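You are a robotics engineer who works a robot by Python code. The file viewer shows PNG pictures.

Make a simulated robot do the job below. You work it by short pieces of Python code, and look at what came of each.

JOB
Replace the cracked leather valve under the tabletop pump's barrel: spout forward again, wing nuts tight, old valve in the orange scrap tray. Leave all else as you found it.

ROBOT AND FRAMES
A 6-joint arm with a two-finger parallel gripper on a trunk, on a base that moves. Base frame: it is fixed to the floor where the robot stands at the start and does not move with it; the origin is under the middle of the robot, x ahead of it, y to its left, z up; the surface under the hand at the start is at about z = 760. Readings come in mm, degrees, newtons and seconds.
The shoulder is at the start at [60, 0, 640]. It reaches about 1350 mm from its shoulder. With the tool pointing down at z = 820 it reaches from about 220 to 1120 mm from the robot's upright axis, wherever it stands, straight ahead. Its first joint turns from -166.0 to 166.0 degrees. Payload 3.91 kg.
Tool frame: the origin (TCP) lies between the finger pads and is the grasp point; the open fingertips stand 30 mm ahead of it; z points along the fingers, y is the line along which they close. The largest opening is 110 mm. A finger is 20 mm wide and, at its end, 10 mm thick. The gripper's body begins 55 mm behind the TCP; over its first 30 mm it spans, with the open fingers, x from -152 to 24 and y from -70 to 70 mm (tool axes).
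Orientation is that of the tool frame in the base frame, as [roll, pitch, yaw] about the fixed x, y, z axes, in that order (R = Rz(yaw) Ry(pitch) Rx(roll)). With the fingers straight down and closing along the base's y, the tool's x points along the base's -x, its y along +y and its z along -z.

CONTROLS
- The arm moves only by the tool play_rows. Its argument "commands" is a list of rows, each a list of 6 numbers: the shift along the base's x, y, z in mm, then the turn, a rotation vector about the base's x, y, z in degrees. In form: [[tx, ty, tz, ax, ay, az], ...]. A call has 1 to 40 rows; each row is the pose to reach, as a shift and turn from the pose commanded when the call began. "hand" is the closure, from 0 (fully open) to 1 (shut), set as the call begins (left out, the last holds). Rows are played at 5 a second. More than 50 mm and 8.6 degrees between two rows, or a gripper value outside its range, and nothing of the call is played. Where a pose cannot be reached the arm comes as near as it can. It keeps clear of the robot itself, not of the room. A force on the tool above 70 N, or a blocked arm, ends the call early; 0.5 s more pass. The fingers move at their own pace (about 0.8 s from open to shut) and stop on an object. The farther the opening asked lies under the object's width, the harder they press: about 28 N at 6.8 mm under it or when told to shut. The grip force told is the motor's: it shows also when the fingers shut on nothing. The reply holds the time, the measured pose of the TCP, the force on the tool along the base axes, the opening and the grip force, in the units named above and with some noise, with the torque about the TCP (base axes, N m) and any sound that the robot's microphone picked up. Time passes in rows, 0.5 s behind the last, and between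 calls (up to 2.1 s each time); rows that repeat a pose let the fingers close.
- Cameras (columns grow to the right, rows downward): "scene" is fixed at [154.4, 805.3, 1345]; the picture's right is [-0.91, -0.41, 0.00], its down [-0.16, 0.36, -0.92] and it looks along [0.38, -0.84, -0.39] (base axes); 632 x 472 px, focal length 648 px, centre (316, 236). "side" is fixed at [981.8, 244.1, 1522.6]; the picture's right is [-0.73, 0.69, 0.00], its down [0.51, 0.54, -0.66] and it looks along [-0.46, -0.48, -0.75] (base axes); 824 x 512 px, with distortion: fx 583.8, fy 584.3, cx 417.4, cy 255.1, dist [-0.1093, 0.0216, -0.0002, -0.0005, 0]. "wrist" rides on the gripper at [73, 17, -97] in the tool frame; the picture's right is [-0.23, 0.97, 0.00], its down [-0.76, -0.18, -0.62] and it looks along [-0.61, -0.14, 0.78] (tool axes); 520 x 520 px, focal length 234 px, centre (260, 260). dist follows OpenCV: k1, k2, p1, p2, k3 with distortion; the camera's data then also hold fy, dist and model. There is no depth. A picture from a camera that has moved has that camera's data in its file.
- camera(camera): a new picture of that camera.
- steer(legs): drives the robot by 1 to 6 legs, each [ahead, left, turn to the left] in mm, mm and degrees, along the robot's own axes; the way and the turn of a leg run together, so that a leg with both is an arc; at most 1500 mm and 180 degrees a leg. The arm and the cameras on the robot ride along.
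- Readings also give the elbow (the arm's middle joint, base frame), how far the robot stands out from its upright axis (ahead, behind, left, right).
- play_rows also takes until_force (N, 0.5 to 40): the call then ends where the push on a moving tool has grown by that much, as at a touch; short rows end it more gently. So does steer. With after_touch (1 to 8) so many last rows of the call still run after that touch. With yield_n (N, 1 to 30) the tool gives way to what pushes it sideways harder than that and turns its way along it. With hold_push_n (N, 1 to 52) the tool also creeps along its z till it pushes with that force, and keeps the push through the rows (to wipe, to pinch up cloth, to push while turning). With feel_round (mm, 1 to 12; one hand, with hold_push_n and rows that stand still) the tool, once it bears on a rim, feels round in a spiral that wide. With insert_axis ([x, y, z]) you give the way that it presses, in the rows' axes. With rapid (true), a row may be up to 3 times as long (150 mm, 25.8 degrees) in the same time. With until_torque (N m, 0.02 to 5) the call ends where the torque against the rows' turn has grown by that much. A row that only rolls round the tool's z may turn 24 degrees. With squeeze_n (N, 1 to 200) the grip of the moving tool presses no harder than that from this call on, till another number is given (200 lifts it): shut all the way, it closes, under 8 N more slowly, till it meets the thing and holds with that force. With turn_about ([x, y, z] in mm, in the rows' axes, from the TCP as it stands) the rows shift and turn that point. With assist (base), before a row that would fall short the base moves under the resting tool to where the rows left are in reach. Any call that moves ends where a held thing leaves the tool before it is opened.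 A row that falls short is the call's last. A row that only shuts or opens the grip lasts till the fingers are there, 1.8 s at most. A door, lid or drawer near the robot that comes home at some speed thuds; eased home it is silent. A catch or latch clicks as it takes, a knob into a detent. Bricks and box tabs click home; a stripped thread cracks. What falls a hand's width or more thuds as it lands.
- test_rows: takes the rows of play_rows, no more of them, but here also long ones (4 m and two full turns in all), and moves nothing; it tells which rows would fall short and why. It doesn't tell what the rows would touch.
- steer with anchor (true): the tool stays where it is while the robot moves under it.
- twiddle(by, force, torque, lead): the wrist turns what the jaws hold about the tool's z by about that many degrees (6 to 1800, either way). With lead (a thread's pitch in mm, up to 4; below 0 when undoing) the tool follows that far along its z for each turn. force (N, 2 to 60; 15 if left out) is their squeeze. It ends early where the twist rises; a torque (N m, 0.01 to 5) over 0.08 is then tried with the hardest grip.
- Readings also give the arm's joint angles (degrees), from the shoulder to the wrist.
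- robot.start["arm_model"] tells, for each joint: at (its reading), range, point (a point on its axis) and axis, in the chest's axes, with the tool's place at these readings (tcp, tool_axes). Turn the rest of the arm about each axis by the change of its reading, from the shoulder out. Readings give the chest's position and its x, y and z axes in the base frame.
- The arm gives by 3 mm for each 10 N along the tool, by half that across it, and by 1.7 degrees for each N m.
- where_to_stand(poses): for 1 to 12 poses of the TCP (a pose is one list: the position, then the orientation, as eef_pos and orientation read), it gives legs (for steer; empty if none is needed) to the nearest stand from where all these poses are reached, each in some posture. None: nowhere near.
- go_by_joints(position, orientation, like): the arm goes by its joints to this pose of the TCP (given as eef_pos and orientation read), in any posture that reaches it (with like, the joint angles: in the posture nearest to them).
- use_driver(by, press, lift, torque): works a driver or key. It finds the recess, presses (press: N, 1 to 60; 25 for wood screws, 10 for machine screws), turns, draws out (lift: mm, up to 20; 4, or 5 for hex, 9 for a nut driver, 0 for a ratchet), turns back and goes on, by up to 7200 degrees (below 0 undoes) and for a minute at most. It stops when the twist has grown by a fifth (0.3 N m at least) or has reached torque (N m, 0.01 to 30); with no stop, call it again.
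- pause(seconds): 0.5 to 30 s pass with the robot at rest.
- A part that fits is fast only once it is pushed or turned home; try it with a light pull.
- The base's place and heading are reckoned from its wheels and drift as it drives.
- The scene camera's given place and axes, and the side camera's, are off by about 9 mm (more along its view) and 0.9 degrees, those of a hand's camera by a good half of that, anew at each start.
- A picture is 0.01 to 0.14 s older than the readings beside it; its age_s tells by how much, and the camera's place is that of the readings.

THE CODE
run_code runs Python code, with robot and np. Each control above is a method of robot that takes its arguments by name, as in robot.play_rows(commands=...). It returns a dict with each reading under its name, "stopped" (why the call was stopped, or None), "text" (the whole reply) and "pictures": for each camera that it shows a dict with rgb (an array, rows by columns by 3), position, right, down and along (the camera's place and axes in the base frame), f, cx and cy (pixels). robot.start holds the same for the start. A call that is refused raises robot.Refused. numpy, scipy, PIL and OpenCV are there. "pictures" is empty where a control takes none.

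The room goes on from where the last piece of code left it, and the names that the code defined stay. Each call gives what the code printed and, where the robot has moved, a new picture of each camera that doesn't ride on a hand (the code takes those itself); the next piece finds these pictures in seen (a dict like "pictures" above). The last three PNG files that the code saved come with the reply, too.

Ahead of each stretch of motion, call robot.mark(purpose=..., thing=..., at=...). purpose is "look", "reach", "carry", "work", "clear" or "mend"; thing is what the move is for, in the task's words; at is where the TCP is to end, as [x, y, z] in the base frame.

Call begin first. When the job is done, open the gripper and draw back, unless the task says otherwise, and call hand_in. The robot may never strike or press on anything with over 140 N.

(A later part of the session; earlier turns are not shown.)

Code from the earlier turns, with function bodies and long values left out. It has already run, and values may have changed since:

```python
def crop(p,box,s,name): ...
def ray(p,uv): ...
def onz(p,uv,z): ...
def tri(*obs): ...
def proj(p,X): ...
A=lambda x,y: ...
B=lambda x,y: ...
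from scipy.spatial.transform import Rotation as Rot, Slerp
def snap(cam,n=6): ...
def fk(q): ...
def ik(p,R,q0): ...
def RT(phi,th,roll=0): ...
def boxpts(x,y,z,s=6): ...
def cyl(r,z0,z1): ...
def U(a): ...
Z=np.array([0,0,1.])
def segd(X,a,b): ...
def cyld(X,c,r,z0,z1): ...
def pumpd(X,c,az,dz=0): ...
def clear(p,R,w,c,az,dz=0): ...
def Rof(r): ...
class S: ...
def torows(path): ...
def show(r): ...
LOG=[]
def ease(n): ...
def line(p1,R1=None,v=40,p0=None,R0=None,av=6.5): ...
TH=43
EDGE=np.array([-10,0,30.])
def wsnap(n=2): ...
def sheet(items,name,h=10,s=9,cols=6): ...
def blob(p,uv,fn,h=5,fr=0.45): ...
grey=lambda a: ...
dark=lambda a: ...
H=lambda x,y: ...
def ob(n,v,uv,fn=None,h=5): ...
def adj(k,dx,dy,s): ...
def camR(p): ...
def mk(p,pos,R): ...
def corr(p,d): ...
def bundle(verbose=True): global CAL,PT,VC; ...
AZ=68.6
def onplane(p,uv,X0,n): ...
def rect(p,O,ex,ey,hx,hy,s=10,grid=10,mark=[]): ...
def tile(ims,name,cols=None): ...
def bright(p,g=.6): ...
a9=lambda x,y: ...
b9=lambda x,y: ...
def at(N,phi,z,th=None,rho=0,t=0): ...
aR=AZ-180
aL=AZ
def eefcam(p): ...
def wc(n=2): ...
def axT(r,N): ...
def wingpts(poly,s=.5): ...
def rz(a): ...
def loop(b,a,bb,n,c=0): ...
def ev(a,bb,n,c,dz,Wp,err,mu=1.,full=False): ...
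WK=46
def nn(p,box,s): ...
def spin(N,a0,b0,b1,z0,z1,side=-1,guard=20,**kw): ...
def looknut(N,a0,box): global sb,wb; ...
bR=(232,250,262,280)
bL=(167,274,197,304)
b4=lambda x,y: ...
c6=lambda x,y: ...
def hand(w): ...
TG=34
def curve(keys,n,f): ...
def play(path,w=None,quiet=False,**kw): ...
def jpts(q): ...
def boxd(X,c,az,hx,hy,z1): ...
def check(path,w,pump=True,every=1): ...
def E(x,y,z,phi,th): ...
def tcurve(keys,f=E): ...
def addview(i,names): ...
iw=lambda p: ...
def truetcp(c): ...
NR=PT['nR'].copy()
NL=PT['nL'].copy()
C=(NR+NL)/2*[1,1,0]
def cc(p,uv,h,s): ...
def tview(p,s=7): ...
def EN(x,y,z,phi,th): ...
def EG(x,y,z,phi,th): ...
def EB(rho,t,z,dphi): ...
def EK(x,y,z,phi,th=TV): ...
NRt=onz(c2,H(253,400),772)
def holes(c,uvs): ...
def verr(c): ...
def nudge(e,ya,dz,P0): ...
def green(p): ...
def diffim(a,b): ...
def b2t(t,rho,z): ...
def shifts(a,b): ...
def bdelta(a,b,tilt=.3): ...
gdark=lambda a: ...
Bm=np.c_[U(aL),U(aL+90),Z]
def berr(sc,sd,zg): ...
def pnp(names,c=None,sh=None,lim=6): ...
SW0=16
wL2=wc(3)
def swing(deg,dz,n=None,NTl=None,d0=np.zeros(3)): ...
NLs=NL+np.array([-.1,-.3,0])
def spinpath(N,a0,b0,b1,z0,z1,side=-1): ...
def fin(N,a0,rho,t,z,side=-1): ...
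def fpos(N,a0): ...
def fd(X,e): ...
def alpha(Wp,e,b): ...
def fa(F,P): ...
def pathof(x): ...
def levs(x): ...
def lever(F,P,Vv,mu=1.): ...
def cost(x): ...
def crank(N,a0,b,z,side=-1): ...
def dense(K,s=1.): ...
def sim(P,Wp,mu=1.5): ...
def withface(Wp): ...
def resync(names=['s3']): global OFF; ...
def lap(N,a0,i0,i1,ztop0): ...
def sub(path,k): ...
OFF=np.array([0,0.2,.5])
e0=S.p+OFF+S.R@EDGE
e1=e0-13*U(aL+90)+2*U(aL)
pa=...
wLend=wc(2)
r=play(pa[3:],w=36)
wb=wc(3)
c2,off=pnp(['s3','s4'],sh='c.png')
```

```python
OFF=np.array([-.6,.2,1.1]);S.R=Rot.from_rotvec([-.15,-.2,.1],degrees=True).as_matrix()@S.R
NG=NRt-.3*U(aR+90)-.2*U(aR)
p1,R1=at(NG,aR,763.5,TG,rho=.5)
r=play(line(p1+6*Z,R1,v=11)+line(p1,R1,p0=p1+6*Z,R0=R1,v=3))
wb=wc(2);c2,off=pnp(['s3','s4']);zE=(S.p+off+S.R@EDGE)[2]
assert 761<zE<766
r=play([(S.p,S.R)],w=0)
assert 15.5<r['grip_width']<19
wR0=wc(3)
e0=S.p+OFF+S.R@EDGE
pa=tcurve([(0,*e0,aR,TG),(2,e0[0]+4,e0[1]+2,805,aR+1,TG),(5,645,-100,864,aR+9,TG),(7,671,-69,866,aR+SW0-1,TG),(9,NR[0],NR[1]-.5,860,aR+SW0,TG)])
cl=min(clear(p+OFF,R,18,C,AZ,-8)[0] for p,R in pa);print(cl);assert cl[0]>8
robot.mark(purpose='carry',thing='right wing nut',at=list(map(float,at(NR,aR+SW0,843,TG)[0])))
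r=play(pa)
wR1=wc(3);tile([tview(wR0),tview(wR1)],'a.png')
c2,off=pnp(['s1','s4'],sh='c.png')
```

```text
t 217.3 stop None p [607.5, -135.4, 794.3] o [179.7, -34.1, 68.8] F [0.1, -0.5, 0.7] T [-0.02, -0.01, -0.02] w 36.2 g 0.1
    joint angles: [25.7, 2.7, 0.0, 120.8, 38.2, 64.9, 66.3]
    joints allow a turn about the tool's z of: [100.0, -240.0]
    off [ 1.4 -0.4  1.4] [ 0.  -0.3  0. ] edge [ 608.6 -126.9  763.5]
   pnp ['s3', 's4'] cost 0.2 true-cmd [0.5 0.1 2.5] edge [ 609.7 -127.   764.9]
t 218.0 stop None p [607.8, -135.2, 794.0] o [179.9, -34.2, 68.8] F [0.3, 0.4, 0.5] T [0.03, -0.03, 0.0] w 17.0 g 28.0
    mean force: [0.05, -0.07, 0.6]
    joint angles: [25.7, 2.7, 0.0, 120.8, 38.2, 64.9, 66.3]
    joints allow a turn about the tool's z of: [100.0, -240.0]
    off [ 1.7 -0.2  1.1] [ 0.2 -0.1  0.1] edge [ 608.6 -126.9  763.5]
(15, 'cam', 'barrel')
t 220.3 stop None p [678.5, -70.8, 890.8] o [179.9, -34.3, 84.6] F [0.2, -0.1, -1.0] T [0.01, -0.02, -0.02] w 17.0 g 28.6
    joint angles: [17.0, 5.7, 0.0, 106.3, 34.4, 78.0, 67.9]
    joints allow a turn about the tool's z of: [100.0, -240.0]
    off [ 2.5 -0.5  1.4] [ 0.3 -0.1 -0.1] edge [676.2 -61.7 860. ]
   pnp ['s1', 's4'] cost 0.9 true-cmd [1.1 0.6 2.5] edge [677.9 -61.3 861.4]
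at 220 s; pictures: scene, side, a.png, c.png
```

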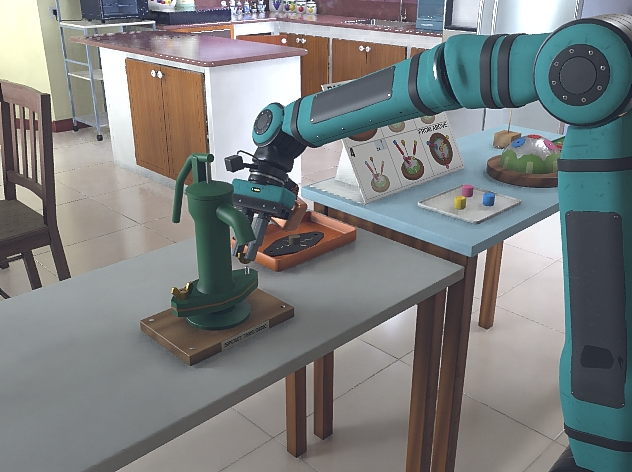

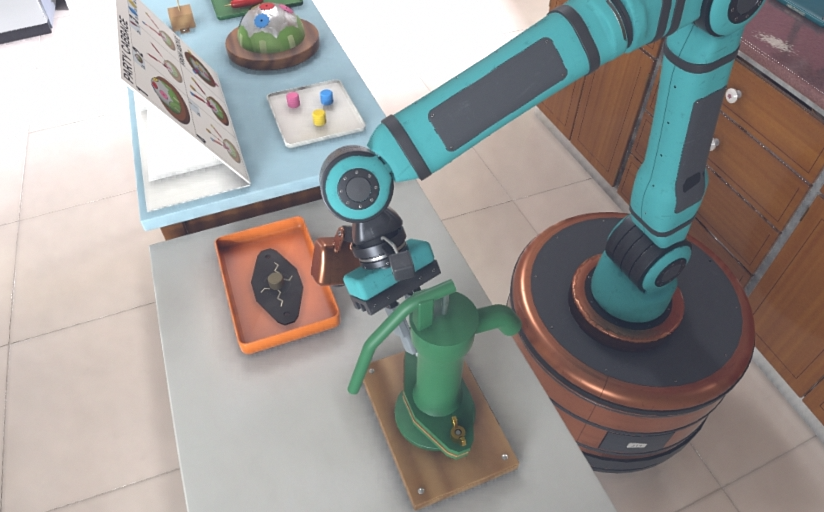

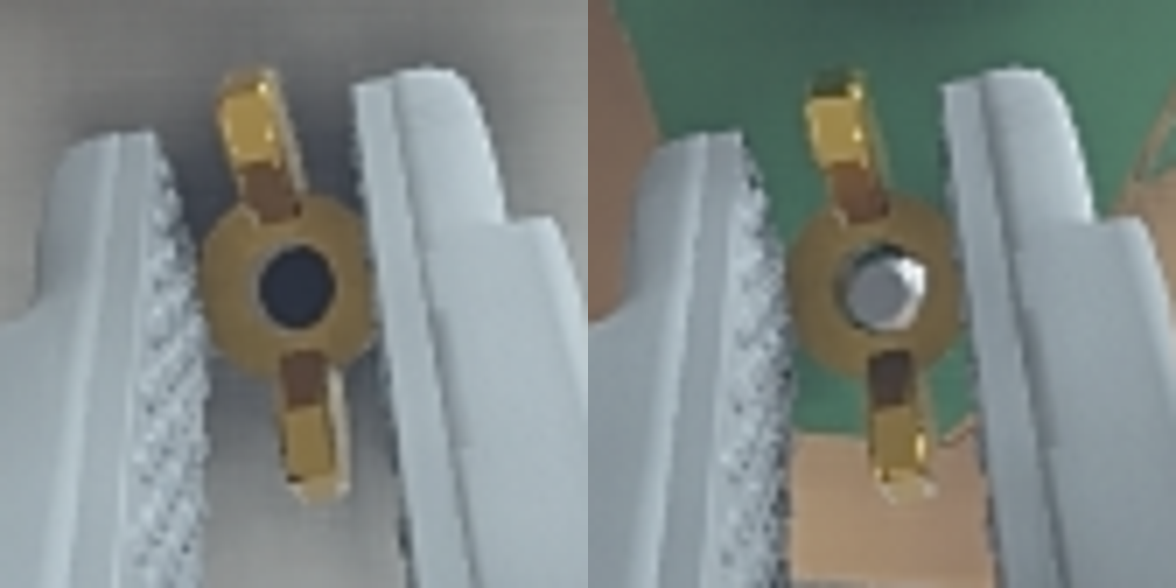

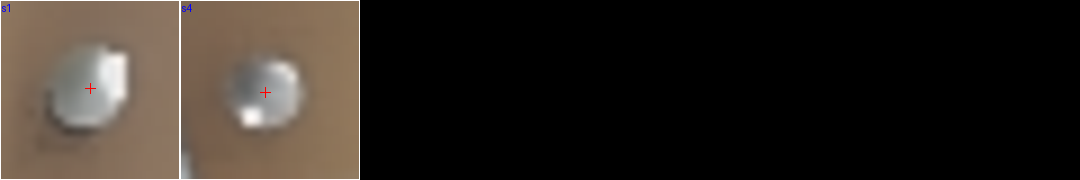

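```python
pt,Rt=truetcp(c2);zt=(pt+Rt@EDGE)[2]+7.3
Xn=onz(c2,(267.7,235.0),zt);Xs=onz(c2,(267.1,235.1),846.7);e=(Xn-Xs)*[1,1,0];print(Xn,Xs,NR,e)
NT=Rt.T@(Xn-pt);OFF=off
r=play(line(S.p-e-7*Z,v=3.8))
wR2=wc(3);c2,off=pnp(['s1','s4']);tile([cc(wR2,(268,235),14,20),cc(wL2,(268,235),14,20)],'a.png')
pt,Rt=truetcp(c2);print(pt+Rt@NT-NR,(proj(c2,np.r_[(pt+Rt@NT)[:2],846.7])-[254,221])*20)
```

```text
[678.2 -61.5 868.7] [675.8 -60.6 846.7] [676.2 -61.2 846.7] [ 2.4 -1.   0. ]
t 221.0 stop None p [674.2, -69.8, 883.8] o [179.9, -34.3, 84.6] F [-1.3, 0.2, -0.4] T [0.0, 0.05, 0.03] w 17.0 g 28.0
    joint angles: [17.0, 5.7, 0.0, 107.1, 34.5, 77.3, 67.4]
    joints allow a turn about the tool's z of: [100.0, -240.0]
    off [ 0.6 -0.4  1.4] [ 0.3 -0.1 -0.1] edge [675.5 -60.3 854.4]
   pnp ['s1', 's4'] cost 0.1 true-cmd [1.1 0.1 1.9] edge [675.6 -60.8 853.8]
[-0.4  0.2 14.4] [311.4 286.8]
at 221 s; pictures: scene, side, a.png
```

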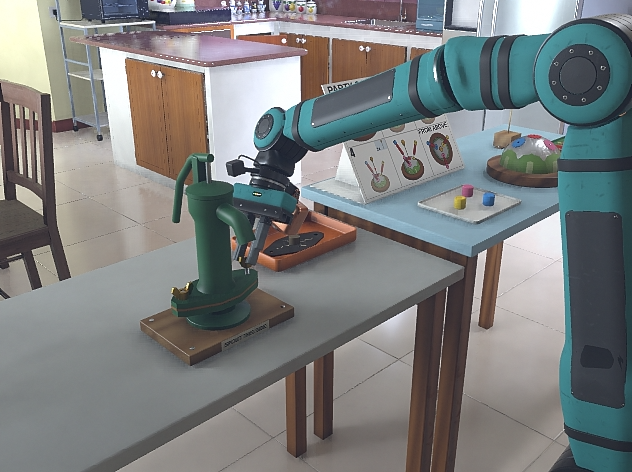

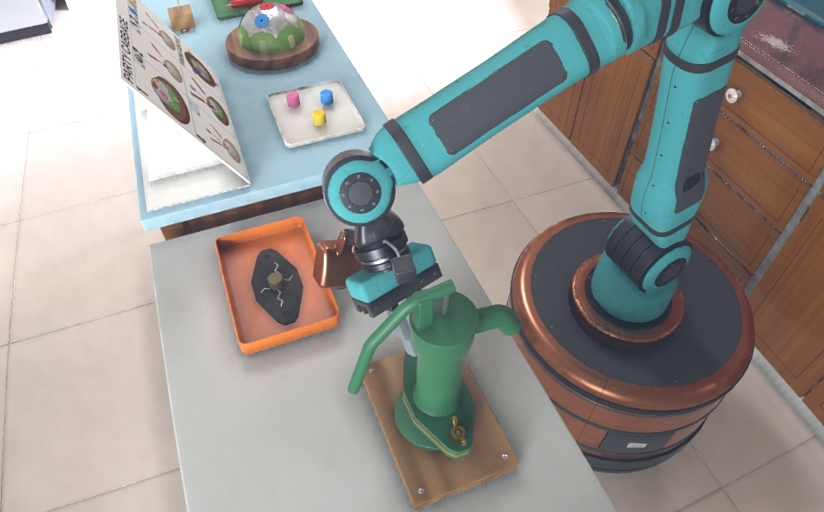

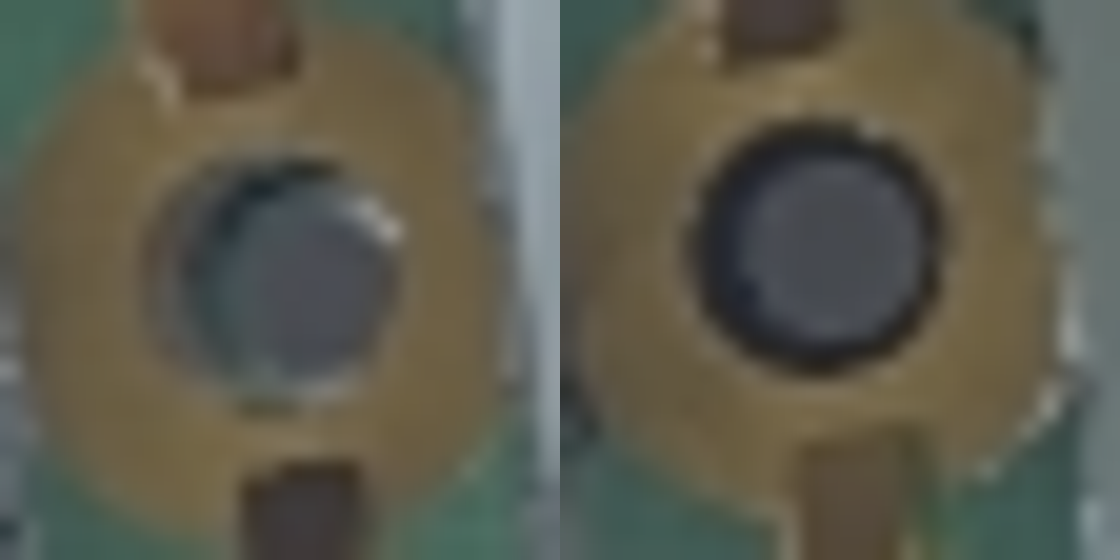

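```python
OFF=off
r=play(line(S.p+.4*S.R[:,1]-12.5*Z,v=1.3),until_force=5)
wR3=wc(3);c2,off=pnp(['s1','s4']);pt,Rt=truetcp(c2);print('nut top',pt+Rt@NT-NR)
tile([tview(wR2),tview(wR3),nn(snap('scene',3),bR,19)],'a.png')
pa=[(S.p-1.5*Z,S.R)]+swing(-72,-.3,d0=-1.5*Z)
check(pa,18,every=3)
```

```text
t 223.2 stop stopped in row 8: the force on the tool changed by as much as was asked; the commanded pose now lies on the row's line, as far along as the tool got p [674.9, -69.0, 876.6] o [179.8, -34.3, 84.6] F [2.7, 0.0, 0.8] T [-0.03, 0.01, -0.01] w 17.0 g 28.0
    joint angles: [17.0, 6.0, 0.0, 107.6, 34.6, 76.6, 66.9]
    joints allow a turn about the tool's z of: [100.0, -240.0]
    stopped in row 8: the force on the tool changed by as much as was asked; the commanded pose now lies on the row's line, as far along as the tool got
    off [1.  0.4 1.9] [ 0.3 -0.2 -0.1] edge [675.8 -60.8 846.2]
   pnp ['s1', 's4'] cost 0.7 true-cmd [ 1.3 -0.   1.7] edge [676. -61. 846.]
nut top [ 0.1 -0.   6.6]
0 [ 17.   6. 108.  34.  76.  67.] [(10, 'fing', 'flange'), (13, 'cam', 'barrel'), (17, 'fing', 'barrel')]
3 [ 17.   3. 112.  37.  66.  81.] [(10, 'fing', 'flange'), (17, 'cam', 'barrel'), (20, 'fing', 'barrel')]
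6 [ 16.  -1. 116.  38.  55.  96.] [(10, 'fing', 'flange'), (16, 'fing', 'barrel'), (22, 'cam', 'barrel')]
9 [ 13.  -4. 119.  34.  44. 116.] [(9, 'fing', 'flange'), (12, 'fing', 'barrel'), (26, 'cam', 'barrel')]
12 [ 10.  -6. 121.  22.  35. 143.] [(9, 'fing', 'flange'), (11, 'fing', 'barrel'), (16, 'body', 'spout')]
max step 1.5 6.00000000000002 every row is in reach
at 223 s; pictures: scene, side, a.png
```

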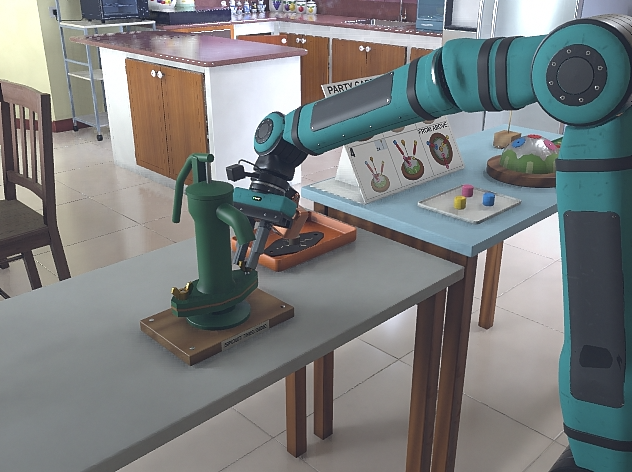

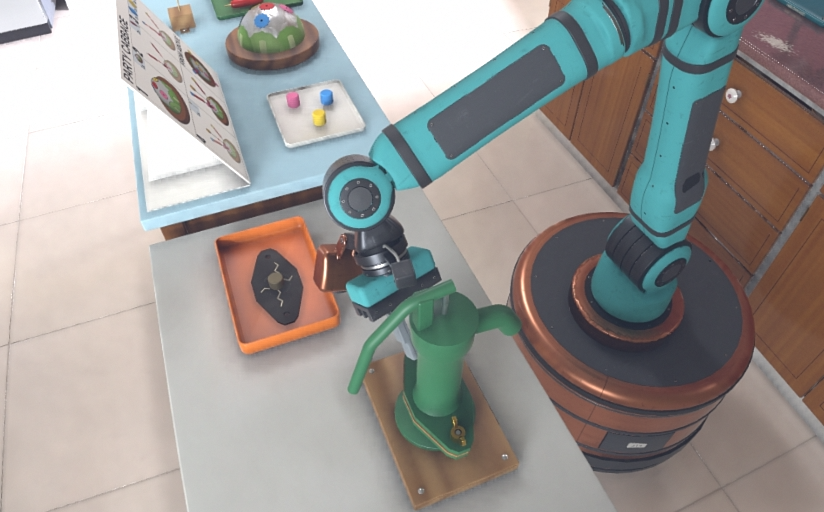

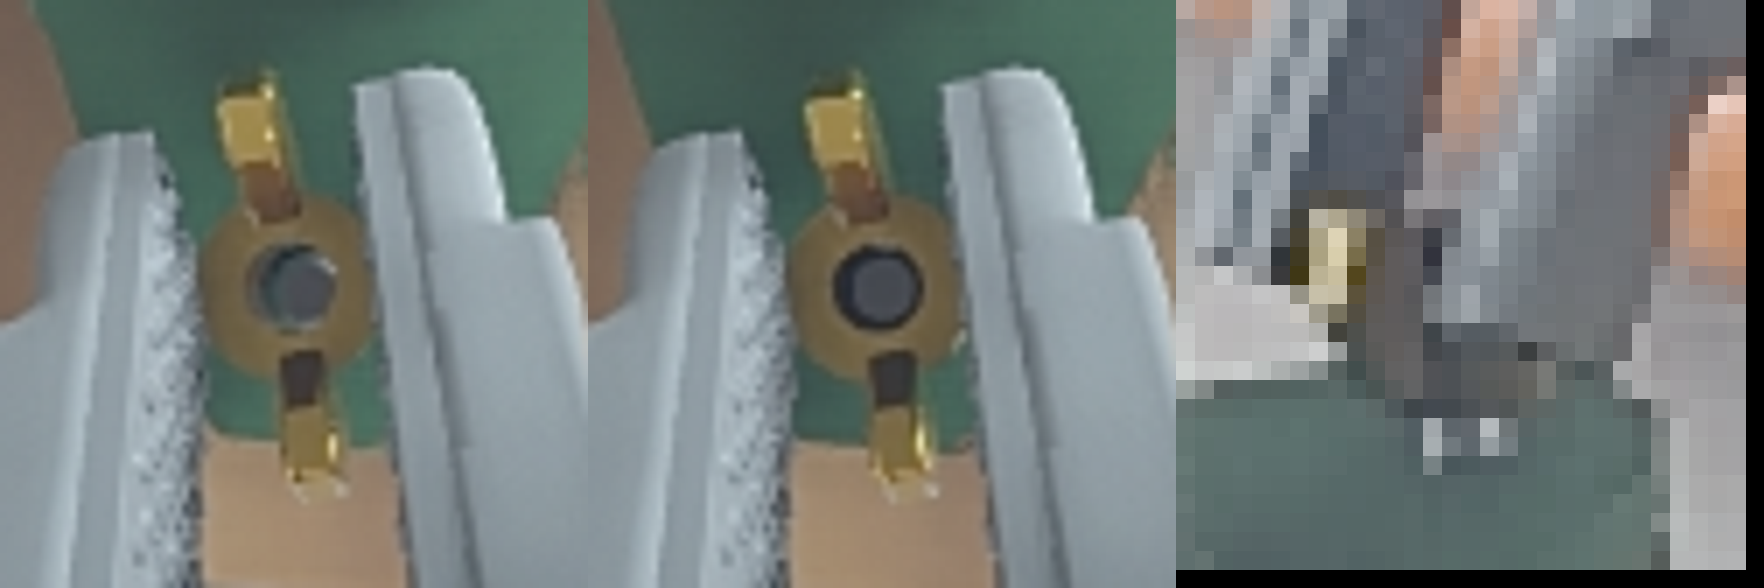

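```python
d0=np.array([.4,0,-1.7])
pa=[(S.p+d0,S.R)]+swing(-72,-.3,d0=d0)
robot.mark(purpose='work',thing='right wing nut',at=list(map(float,pa[-1][0])))
r=play(pa,until_torque=.5);axT(r,NR)
wR4=wc(2);F=np.array(r['contact_force']);pR4=S.p.copy()
p1=S.p+np.r_[np.clip(F[:2]*.15,-1,1),4.8]
r=play(line(p1,v=2.6)+[(p1,S.R)])
wR5=wc(2);tile([tview(wR3),tview(wR4),tview(wR5)],'a.png');diffim(wR4,wR5).crop((0,0,520,320)).resize((1040,640)).save('b.png')
```

```text
t 226.3 stop None p [667.8, -63.7, 875.6] o [179.9, -34.3, 12.5] F [1.8, -1.1, 3.2] T [-0.11, -0.08, 0.05] w 17.0 g 28.1
    joint angles: [10.1, -5.9, 0.0, 120.8, 22.1, 34.8, 142.6]
    joints allow a turn about the tool's z of: [30.0, -310.0]
    off [ 0.6 -1.1  2.9] [-0.  -0.3 -0.2] edge [676.6 -60.6 844.2]
   torque about stud [-0.08, -0.0, 0.06]
t 227.2 stop None p [667.9, -63.7, 875.7] o [180.0, -34.0, 12.5] F [0.5, -2.3, -7.7] T [-0.06, 0.0, -0.01] w 17.0 g 28.2
    joint angles: [10.0, -5.9, 0.0, 120.7, 21.8, 35.1, 142.9]
    joints allow a turn about the tool's z of: [30.0, -310.0]
    off [ 0.5 -0.9 -1.8] [-0.   0.  -0.1] edge [676.8 -60.8 849. ]
at 227 s; pictures: scene, side, a.png, b.png
```

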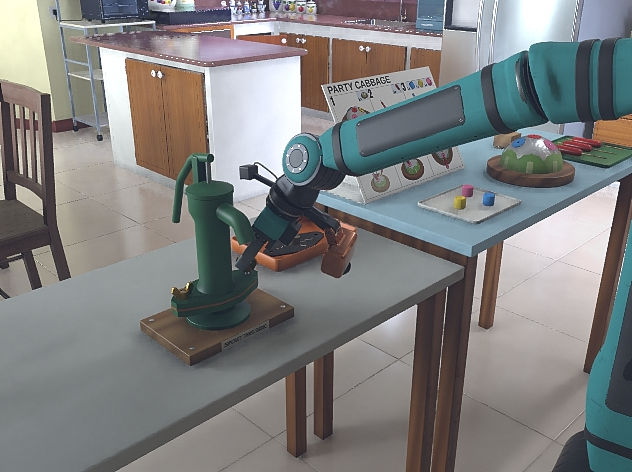

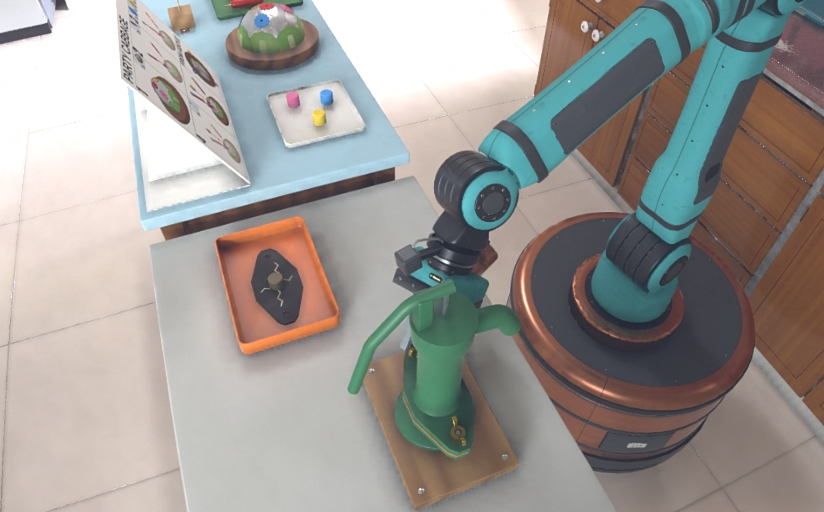

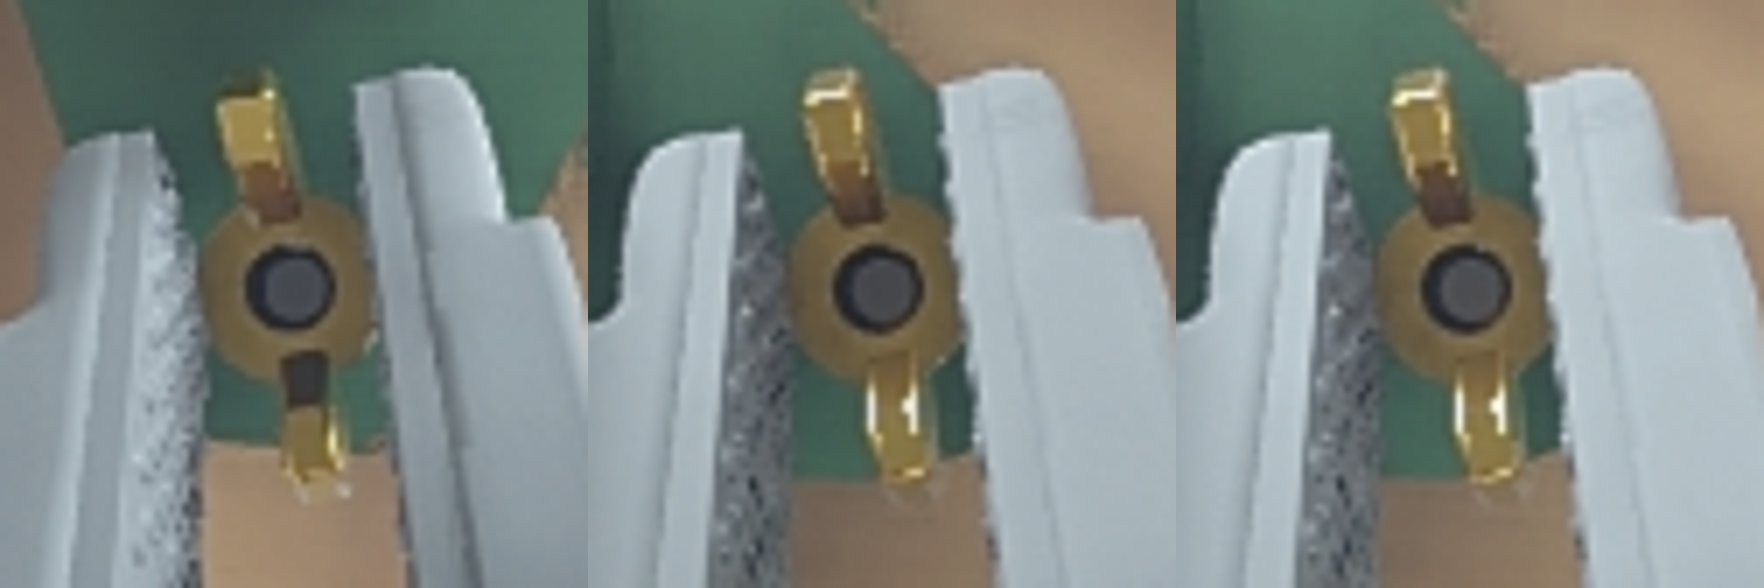

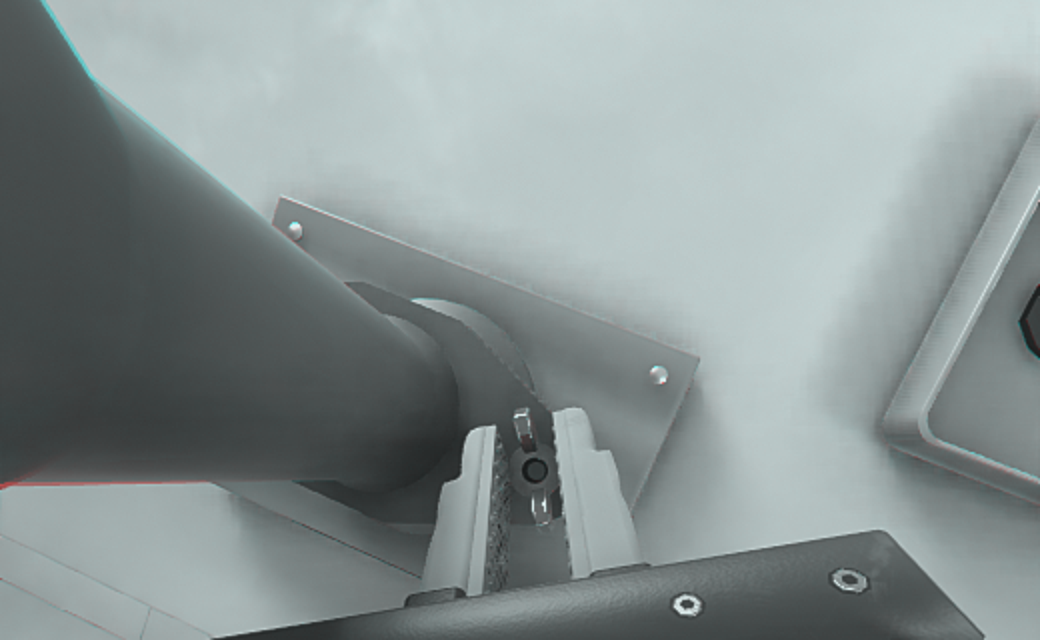

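```python
OFF=np.array([.7,-.3,1.5]);NRs=NR+np.array([0,.1,0])
pa=[(S.p-3.2*Z,S.R),at(NRs,aR-50,847,35.5,rho=0),at(NRs,aR-43,849,37,rho=.5),at(NRs,aR-36,850.5,38,rho=1)]
pb=[at(NRs,aR+s,z,th) for s,z,th in [(-29,851.5,39),(-22,852.5,40),(-15,853,41),(-8,853.5,42),(0,854,TH)]]
c1=min(clear(p+OFF,R,30,C,AZ,-8)[0] for p,R in pa);c3=min(clear(p+OFF,R,WK,C,AZ,-8)[0] for p,R in pa[-1:]+pb);print(c1,c3)
assert c1[0]>=3 and c3[0]>=3
r=play(pa,w=30);r=play(pb,w=WK)
looknut(NR,aR,bR);c2,off=pnp(['s1'])
```

```text
(7, 'fing', 'barrel') (10, 'fing', 'barrel')
t 229.5 stop None p [666.8, -67.9, 879.3] o [179.9, -38.0, 32.7] F [-0.1, -1.3, -0.1] T [0.01, -0.02, 0.02] w 30.1 g 0.0
    joint angles: [15.1, -4.4, 0.0, 119.7, 40.4, 44.5, 107.8]
    joints allow a turn about the tool's z of: [60.0, -280.0]
    off [ 1.1 -0.9  0.5] [-0.1 -0.   0. ] edge [675.3 -61.6 850.5]
t 231.6 stop None p [671.1, -73.7, 883.3] o [180.0, -43.3, 68.4] F [-0.6, -0.6, 0.0] T [-0.01, -0.02, -0.02] w 45.8 g 0.1
    joint angles: [20.1, 3.1, 0.0, 112.5, 46.6, 70.5, 72.7]
    joints allow a turn about the tool's z of: [100.0, -240.0]
    off [ 0.4 -0.7  2. ] [ 0.3 -0.1 -0.2] edge [676.2 -61.1 854. ]
   pnp ['s1'] cost 0.4 true-cmd [-0.  -0.6  1.8] edge [675.5 -61.3 854.3]
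at 232 s; pictures: scene, side, a.png
```

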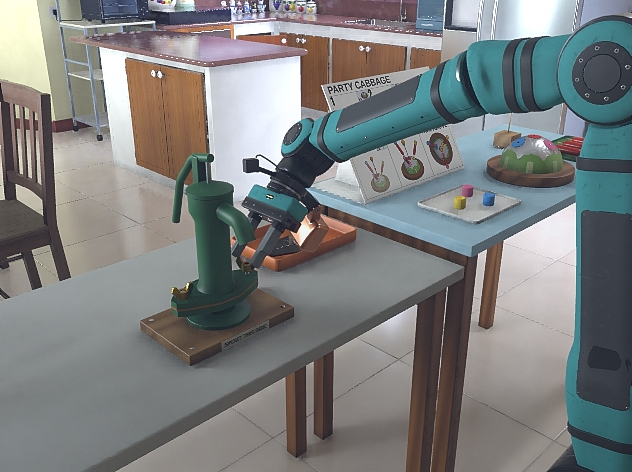

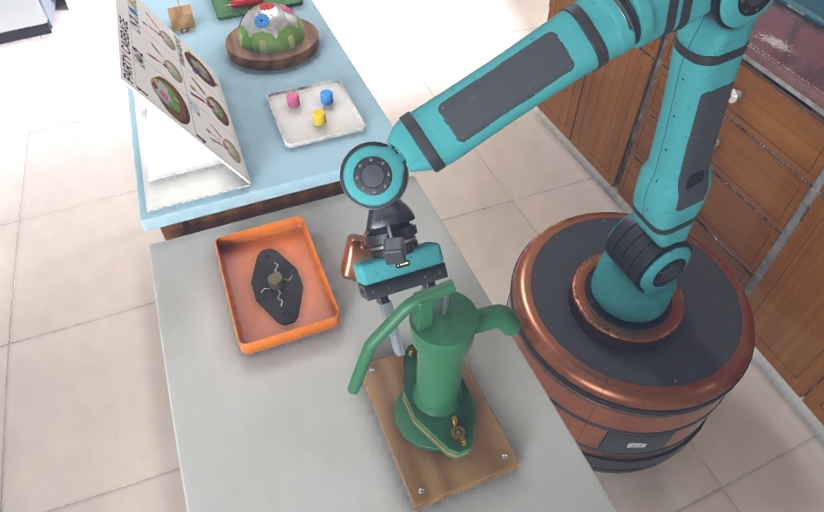

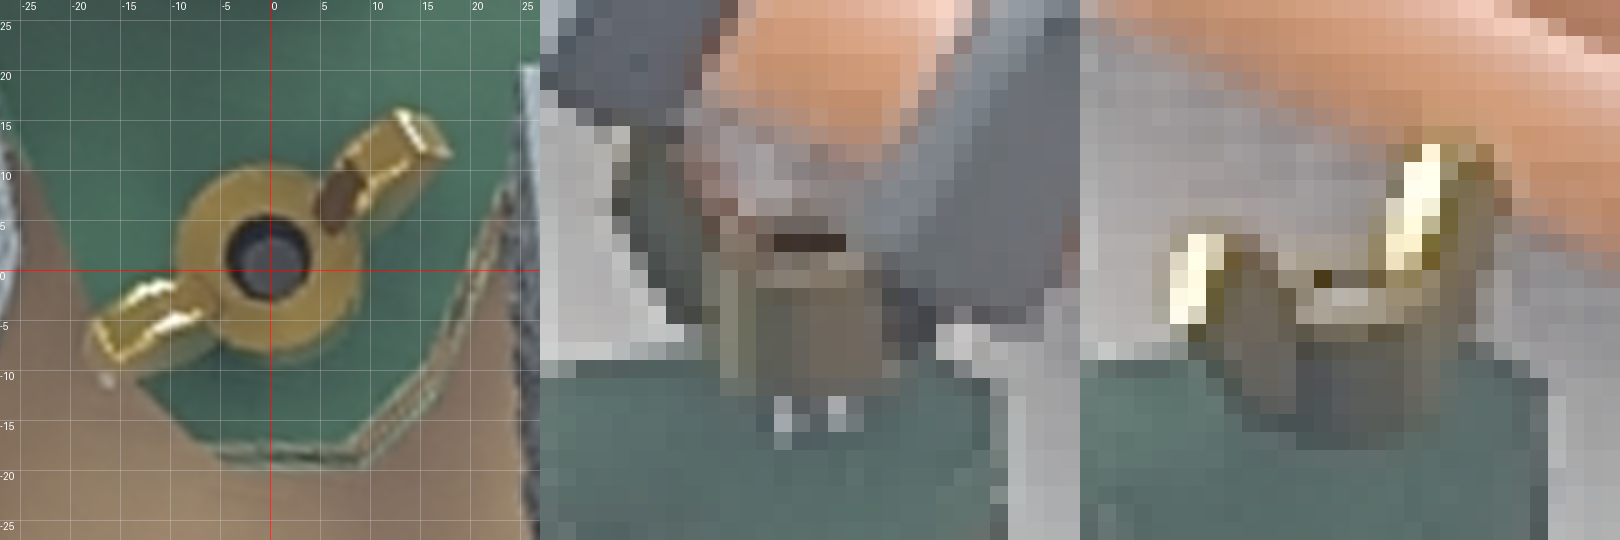

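```python
OFF=np.array([.5,-.5,1.5])
zt=lambda i:847+(108-i)/23*1.25
pa=[fin(NRs,aR,-8,-25,854),fin(NRs,aR,-12.5,-19,854)]+lap(NRs,aR,14,50,zt(14))
cl=min(clear(p+OFF,R,WK,C,AZ,-8)[0] for p,R in pa);print(cl);assert cl[0]>=3
r=play(pa,until_force=16)
BmR=np.c_[U(aR),U(aR+90),Z]
print(fpos(NRs,aR),np.array(r['contact_force'])@BmR);axT(r,NR)
looknut(NR,aR,bR)
```

```text
(4, 'fing', 'barrel')
t 241.7 stop None p [696.3, -110.9, 870.9] o [-179.9, -43.3, 68.4] F [2.4, 1.0, -0.2] T [0.03, -0.03, -0.11] w 45.4 g 0.1
    joint angles: [22.5, 6.9, 0.0, 109.3, 46.2, 71.6, 70.7]
    joints allow a turn about the tool's z of: [100.0, -240.0]
    off [1.3 0.4 1. ] [ 0.3 -0.  -0.1] edge [700.3 -99.5 842.7]
[ 25.7   8.9 842.2] [-1.8  1.9 -0.2]
   torque about stud [0.02, 0.03, 0.03]
at 242 s; pictures: scene, side, a.png
```

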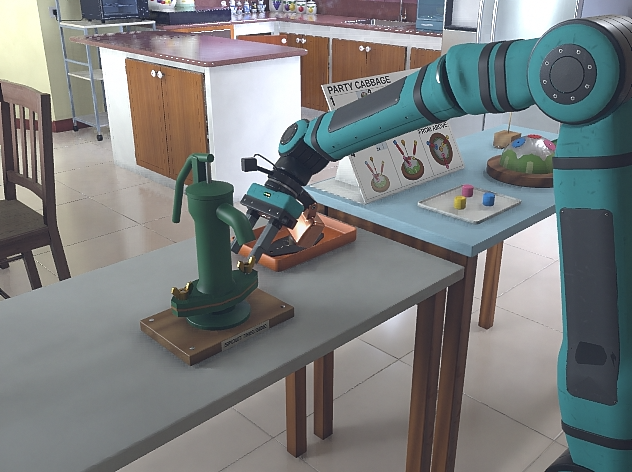

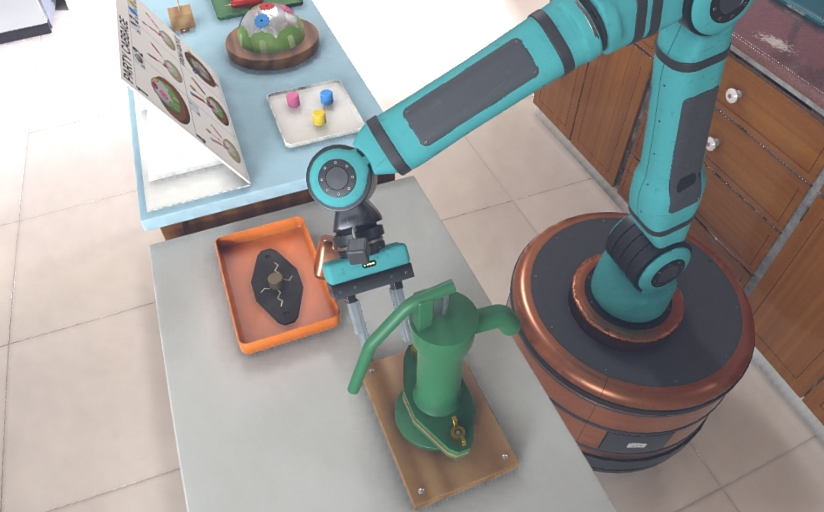

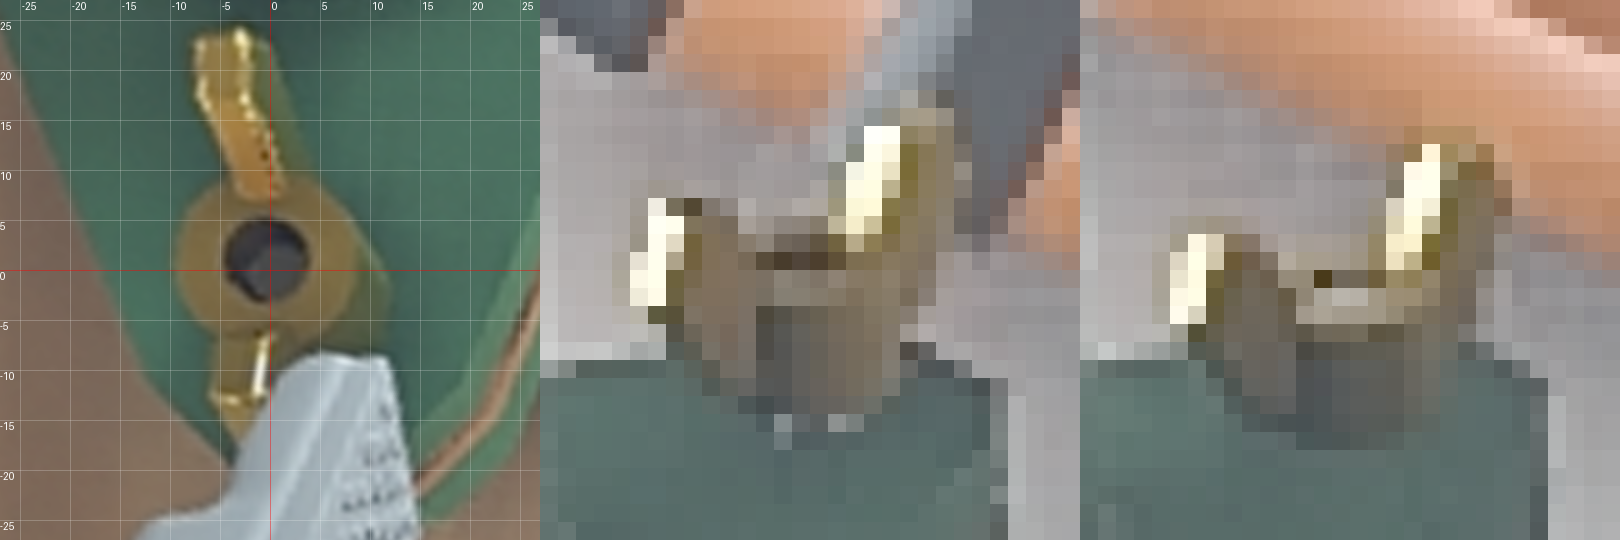

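```python
r=play(lap(NRs,aR,51,90,zt(51)),until_force=16)
if not r['stopped']:
    r=play(lap(NRs,aR,91,107,zt(91)),until_force=14)
print(fpos(NRs,aR),np.array(r['contact_force'])@BmR);axT(r,NR)
looknut(NR,aR,bR)
```

```text
t 251.7 stop None p [716.7, -78.9, 880.0] o [-179.8, -43.1, 68.4] F [-0.8, 2.2, 1.5] T [0.08, 0.03, -0.06] w 46.0 g 0.6
    joint angles: [19.1, 7.4, 0.0, 107.7, 46.6, 70.4, 73.8]
    joints allow a turn about the tool's z of: [90.0, -240.0]
    off [0.6 1.2 1.8] [ 0.1  0.1 -0.1] edge [721.4 -68.4 851. ]
t 256.4 stop None p [693.9, -64.4, 878.5] o [-179.8, -42.9, 68.5] F [-5.1, 1.0, -1.0] T [-0.05, 0.12, 0.13] w 46.7 g 2.2
    joint angles: [18.5, 5.1, 0.0, 110.6, 46.5, 69.7, 73.8]
    joints allow a turn about the tool's z of: [90.0, -240.0]
    off [-0.1  0.3  1.2] [-0.   0.2  0. ] edge [699.3 -52.9 850.1]
[-16.4 -10.4 849.8] [ 0.9 -5.1 -1. ]
   torque about stud [-0.08, -0.03, 0.13]
at 256 s; pictures: scene, side, a.png
```

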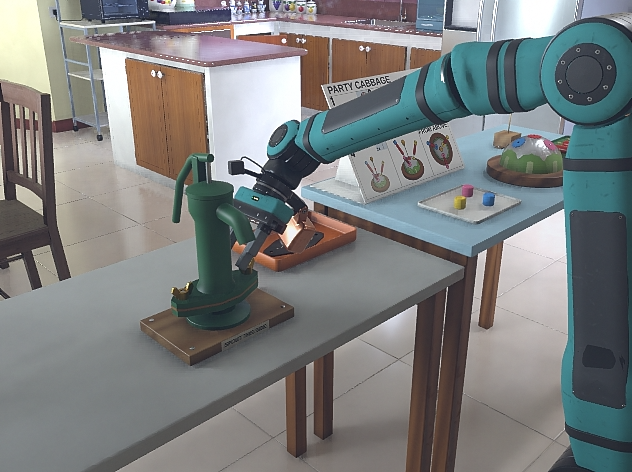

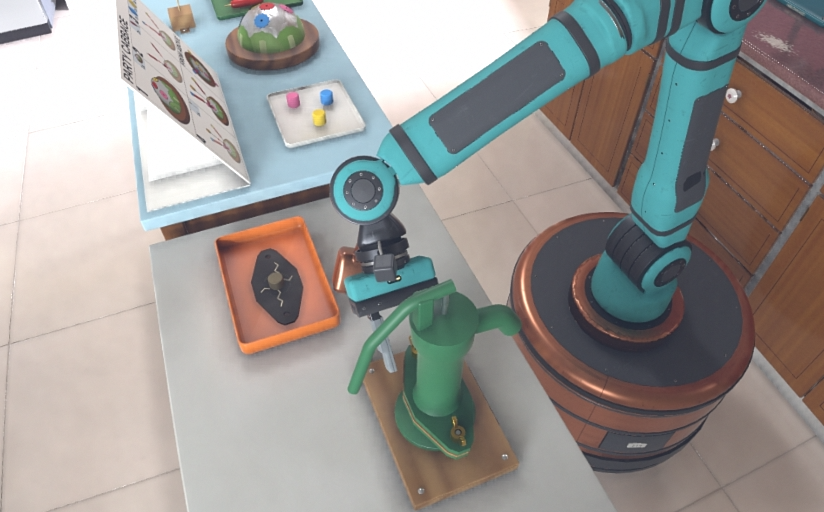

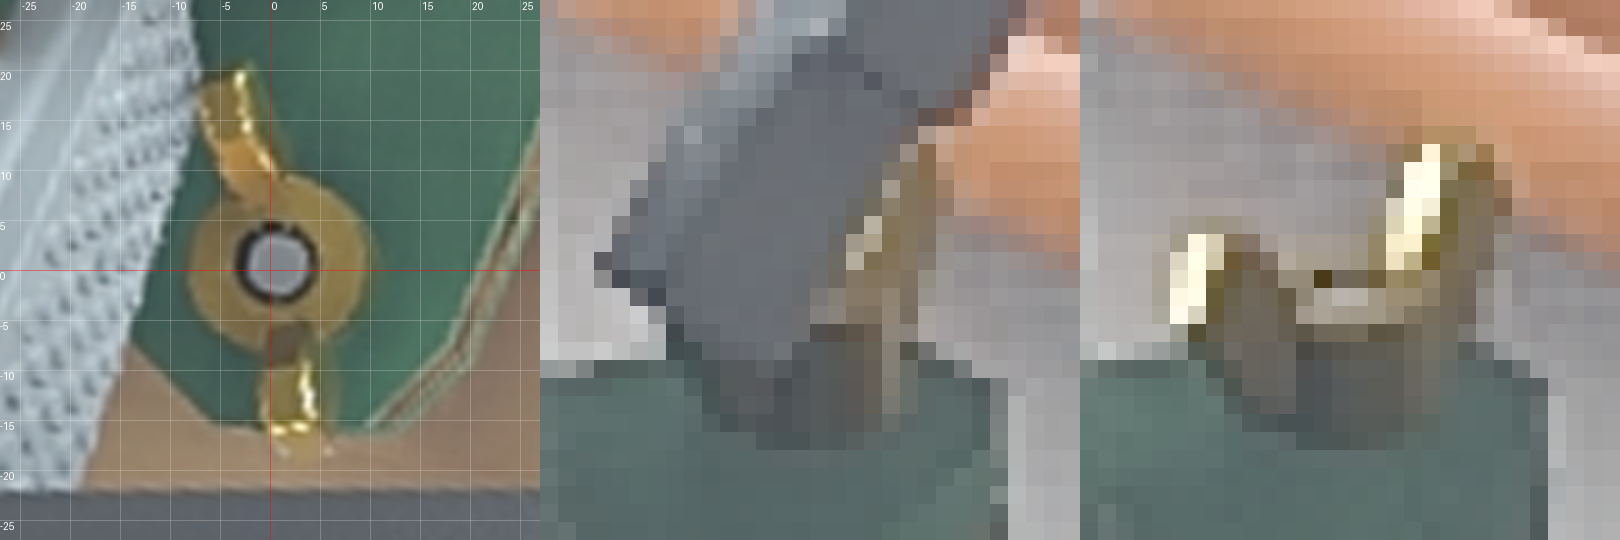

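```python
p1,R1=fin(NRs,aR,-18,-5.5,850.5);p2,_=fin(NRs,aR,-18,.5,850.5)
r=play(line(p1,R1,v=2.3)+line(p2,R1,p0=p1,R0=R1,v=1.5),until_force=20)
print(fpos(NRs,aR),np.array(r['contact_force'])@BmR);axT(r,NR)
looknut(NR,aR,bR)
```

```text
t 258.2 stop None p [699.6, -64.9, 879.3] o [-179.1, -42.9, 68.4] F [-21.2, 2.2, -1.8] T [0.02, 0.38, 0.31] w 49.7 g 9.9
    joint angles: [18.3, 5.9, 0.0, 109.6, 46.1, 70.2, 74.3]
    joints allow a turn about the tool's z of: [90.0, -240.0]
    off [-4.4  1.6  1.5] [0.1 0.6 0.4] edge [709.3 -54.7 850.5]
[-17.9  -5.2 850.8] [  5.7 -20.5  -1.8]
   torque about stud [-0.04, -0.26, 0.25]
at 258 s; pictures: scene, side, a.png
```

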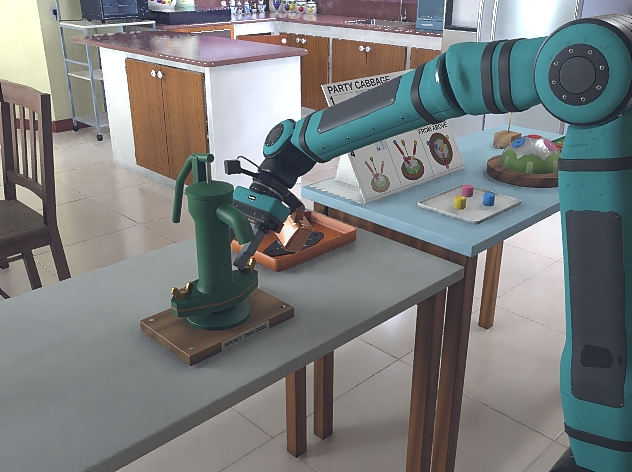

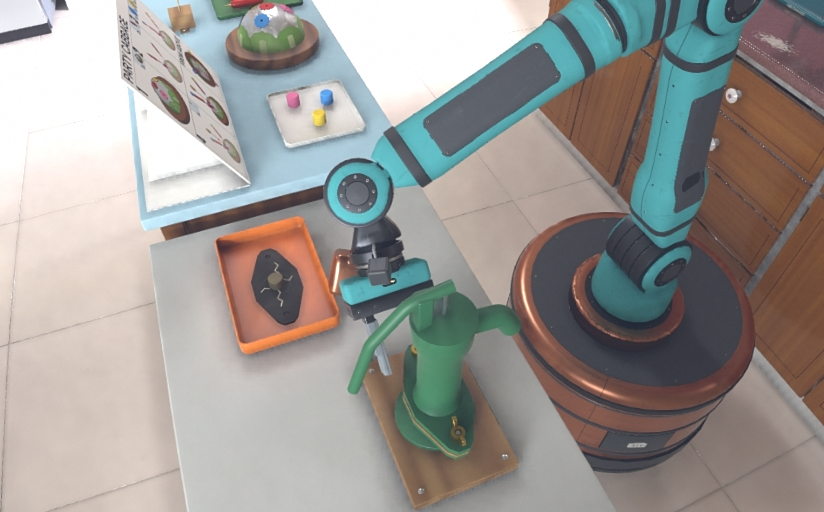

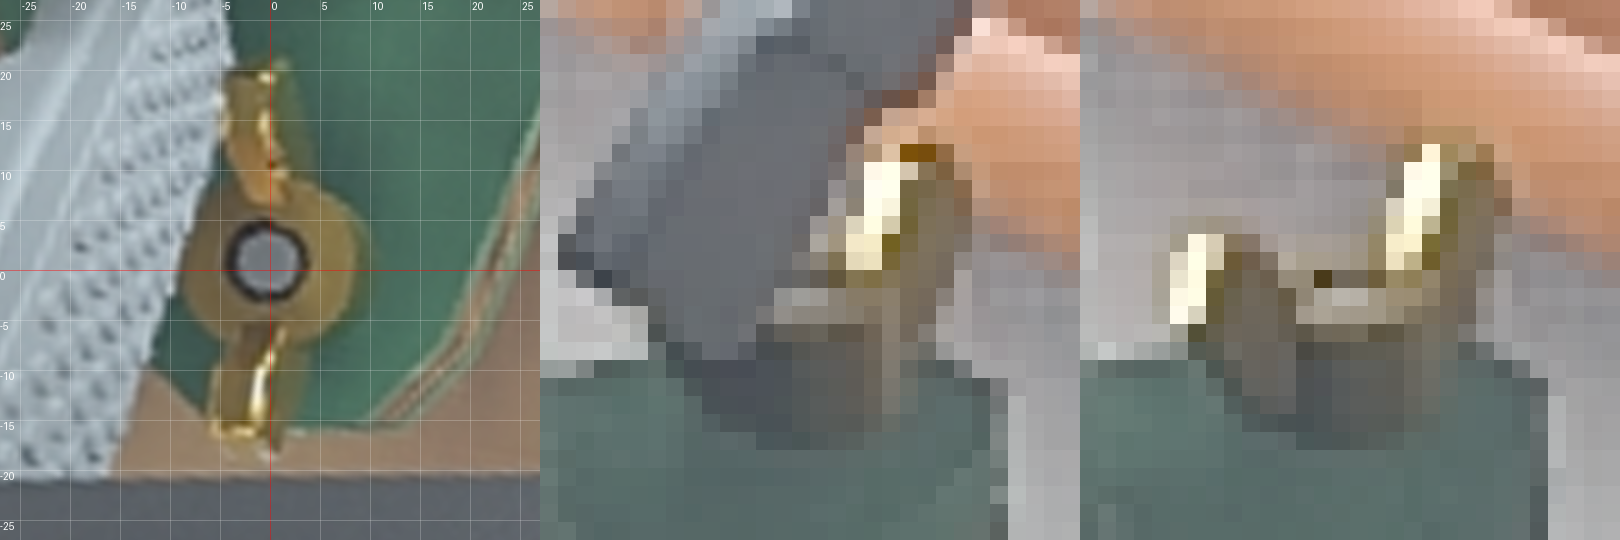

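```python
e0=S.p+OFF+S.R@EDGE;e1=e0-13*U(aR+90)+2*U(aR);e2=e1+24*U(aR);e3=e1+130*U(aR)-30*U(aR+90)
pa=[E(*e1,aR,TH)]+tcurve([(0,*e1,aR,TH),(2,e2[0],e2[1],885,aR,41),(8,e3[0],e3[1],975,aR,30)])
cl=[clear(p+OFF,R,WK if i<3 else 110,C,AZ,-8)[0] for i,(p,R) in enumerate(pa)];print(cl);assert min(cl)[0]>=3
robot.mark(purpose='clear',thing='right wing nut',at=list(map(float,pa[-1][0])))
r=play(pa[:3]);wRend=wc(2)
r=play(pa[3:],w=110)
sc=corr(snap('scene',4),CAL['scene']);sd=corr(snap('side',4),CAL['side'])
tile([cc(VC['sc'],(215,290),60,6),cc(sc,(215,290),60,6)],'a.png')
tile([rect(bright(wRend,.8),NR,U(aR+90),-U(aR),27,27,10,5),rect(bright(VC['w2'],.8),NR,U(aR+90),-U(aR),27,27,10,5)],'b.png')
tile([diffim(VC['sc'],sc),diffim(VC['sd'],sd)],'c.png')
print([l for _,_,r_ in LOG for l in r_['text'].split('\n') if 'sound' in l.lower() or 'heard' in l.lower()])
```

```text
[(7, 'fing', 'barrel'), (17, 'fing', 'barrel'), (30, 'fing', 'barrel'), (54, 'fing', 'barrel'), (69, 'fing', 'barrel'), (81, 'fing', 'barrel'), (96, 'fing', 'barrel'), (112, 'fing', 'barrel'), (129, 'fing', 'barrel')]
t 259.5 stop None p [683.5, -85.5, 914.2] o [-179.9, -41.0, 68.5] F [0.6, 0.1, -0.3] T [0.02, -0.02, 0.0] w 46.4 g 0.0
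    joint angles: [20.1, 3.5, 0.0, 107.9, 43.3, 73.0, 76.4]
    joints allow a turn about the tool's z of: [90.0, -240.0]
    off [ 0.7 -0.5  1.5] [ 0.   0.1 -0. ] edge [687.7 -74.2 885. ]
t 261.2 stop None p [618.9, -168.4, 1005.3] o [-179.8, -30.2, 68.2] F [-0.1, -0.1, 0.5] T [0.02, -0.01, 0.04] w 110.2 g 0.0
    joint angles: [27.0, -1.1, 0.0, 101.0, 30.3, 84.0, 80.5]
    joints allow a turn about the tool's z of: [90.0, -250.0]
    off [ 0.6 -1.1  0.8] [ 0.2  0.1 -0.3] edge [ 621.1 -161.9  975. ]
[]
at 261 s; pictures: scene, side, a.png, b.png, c.png
```

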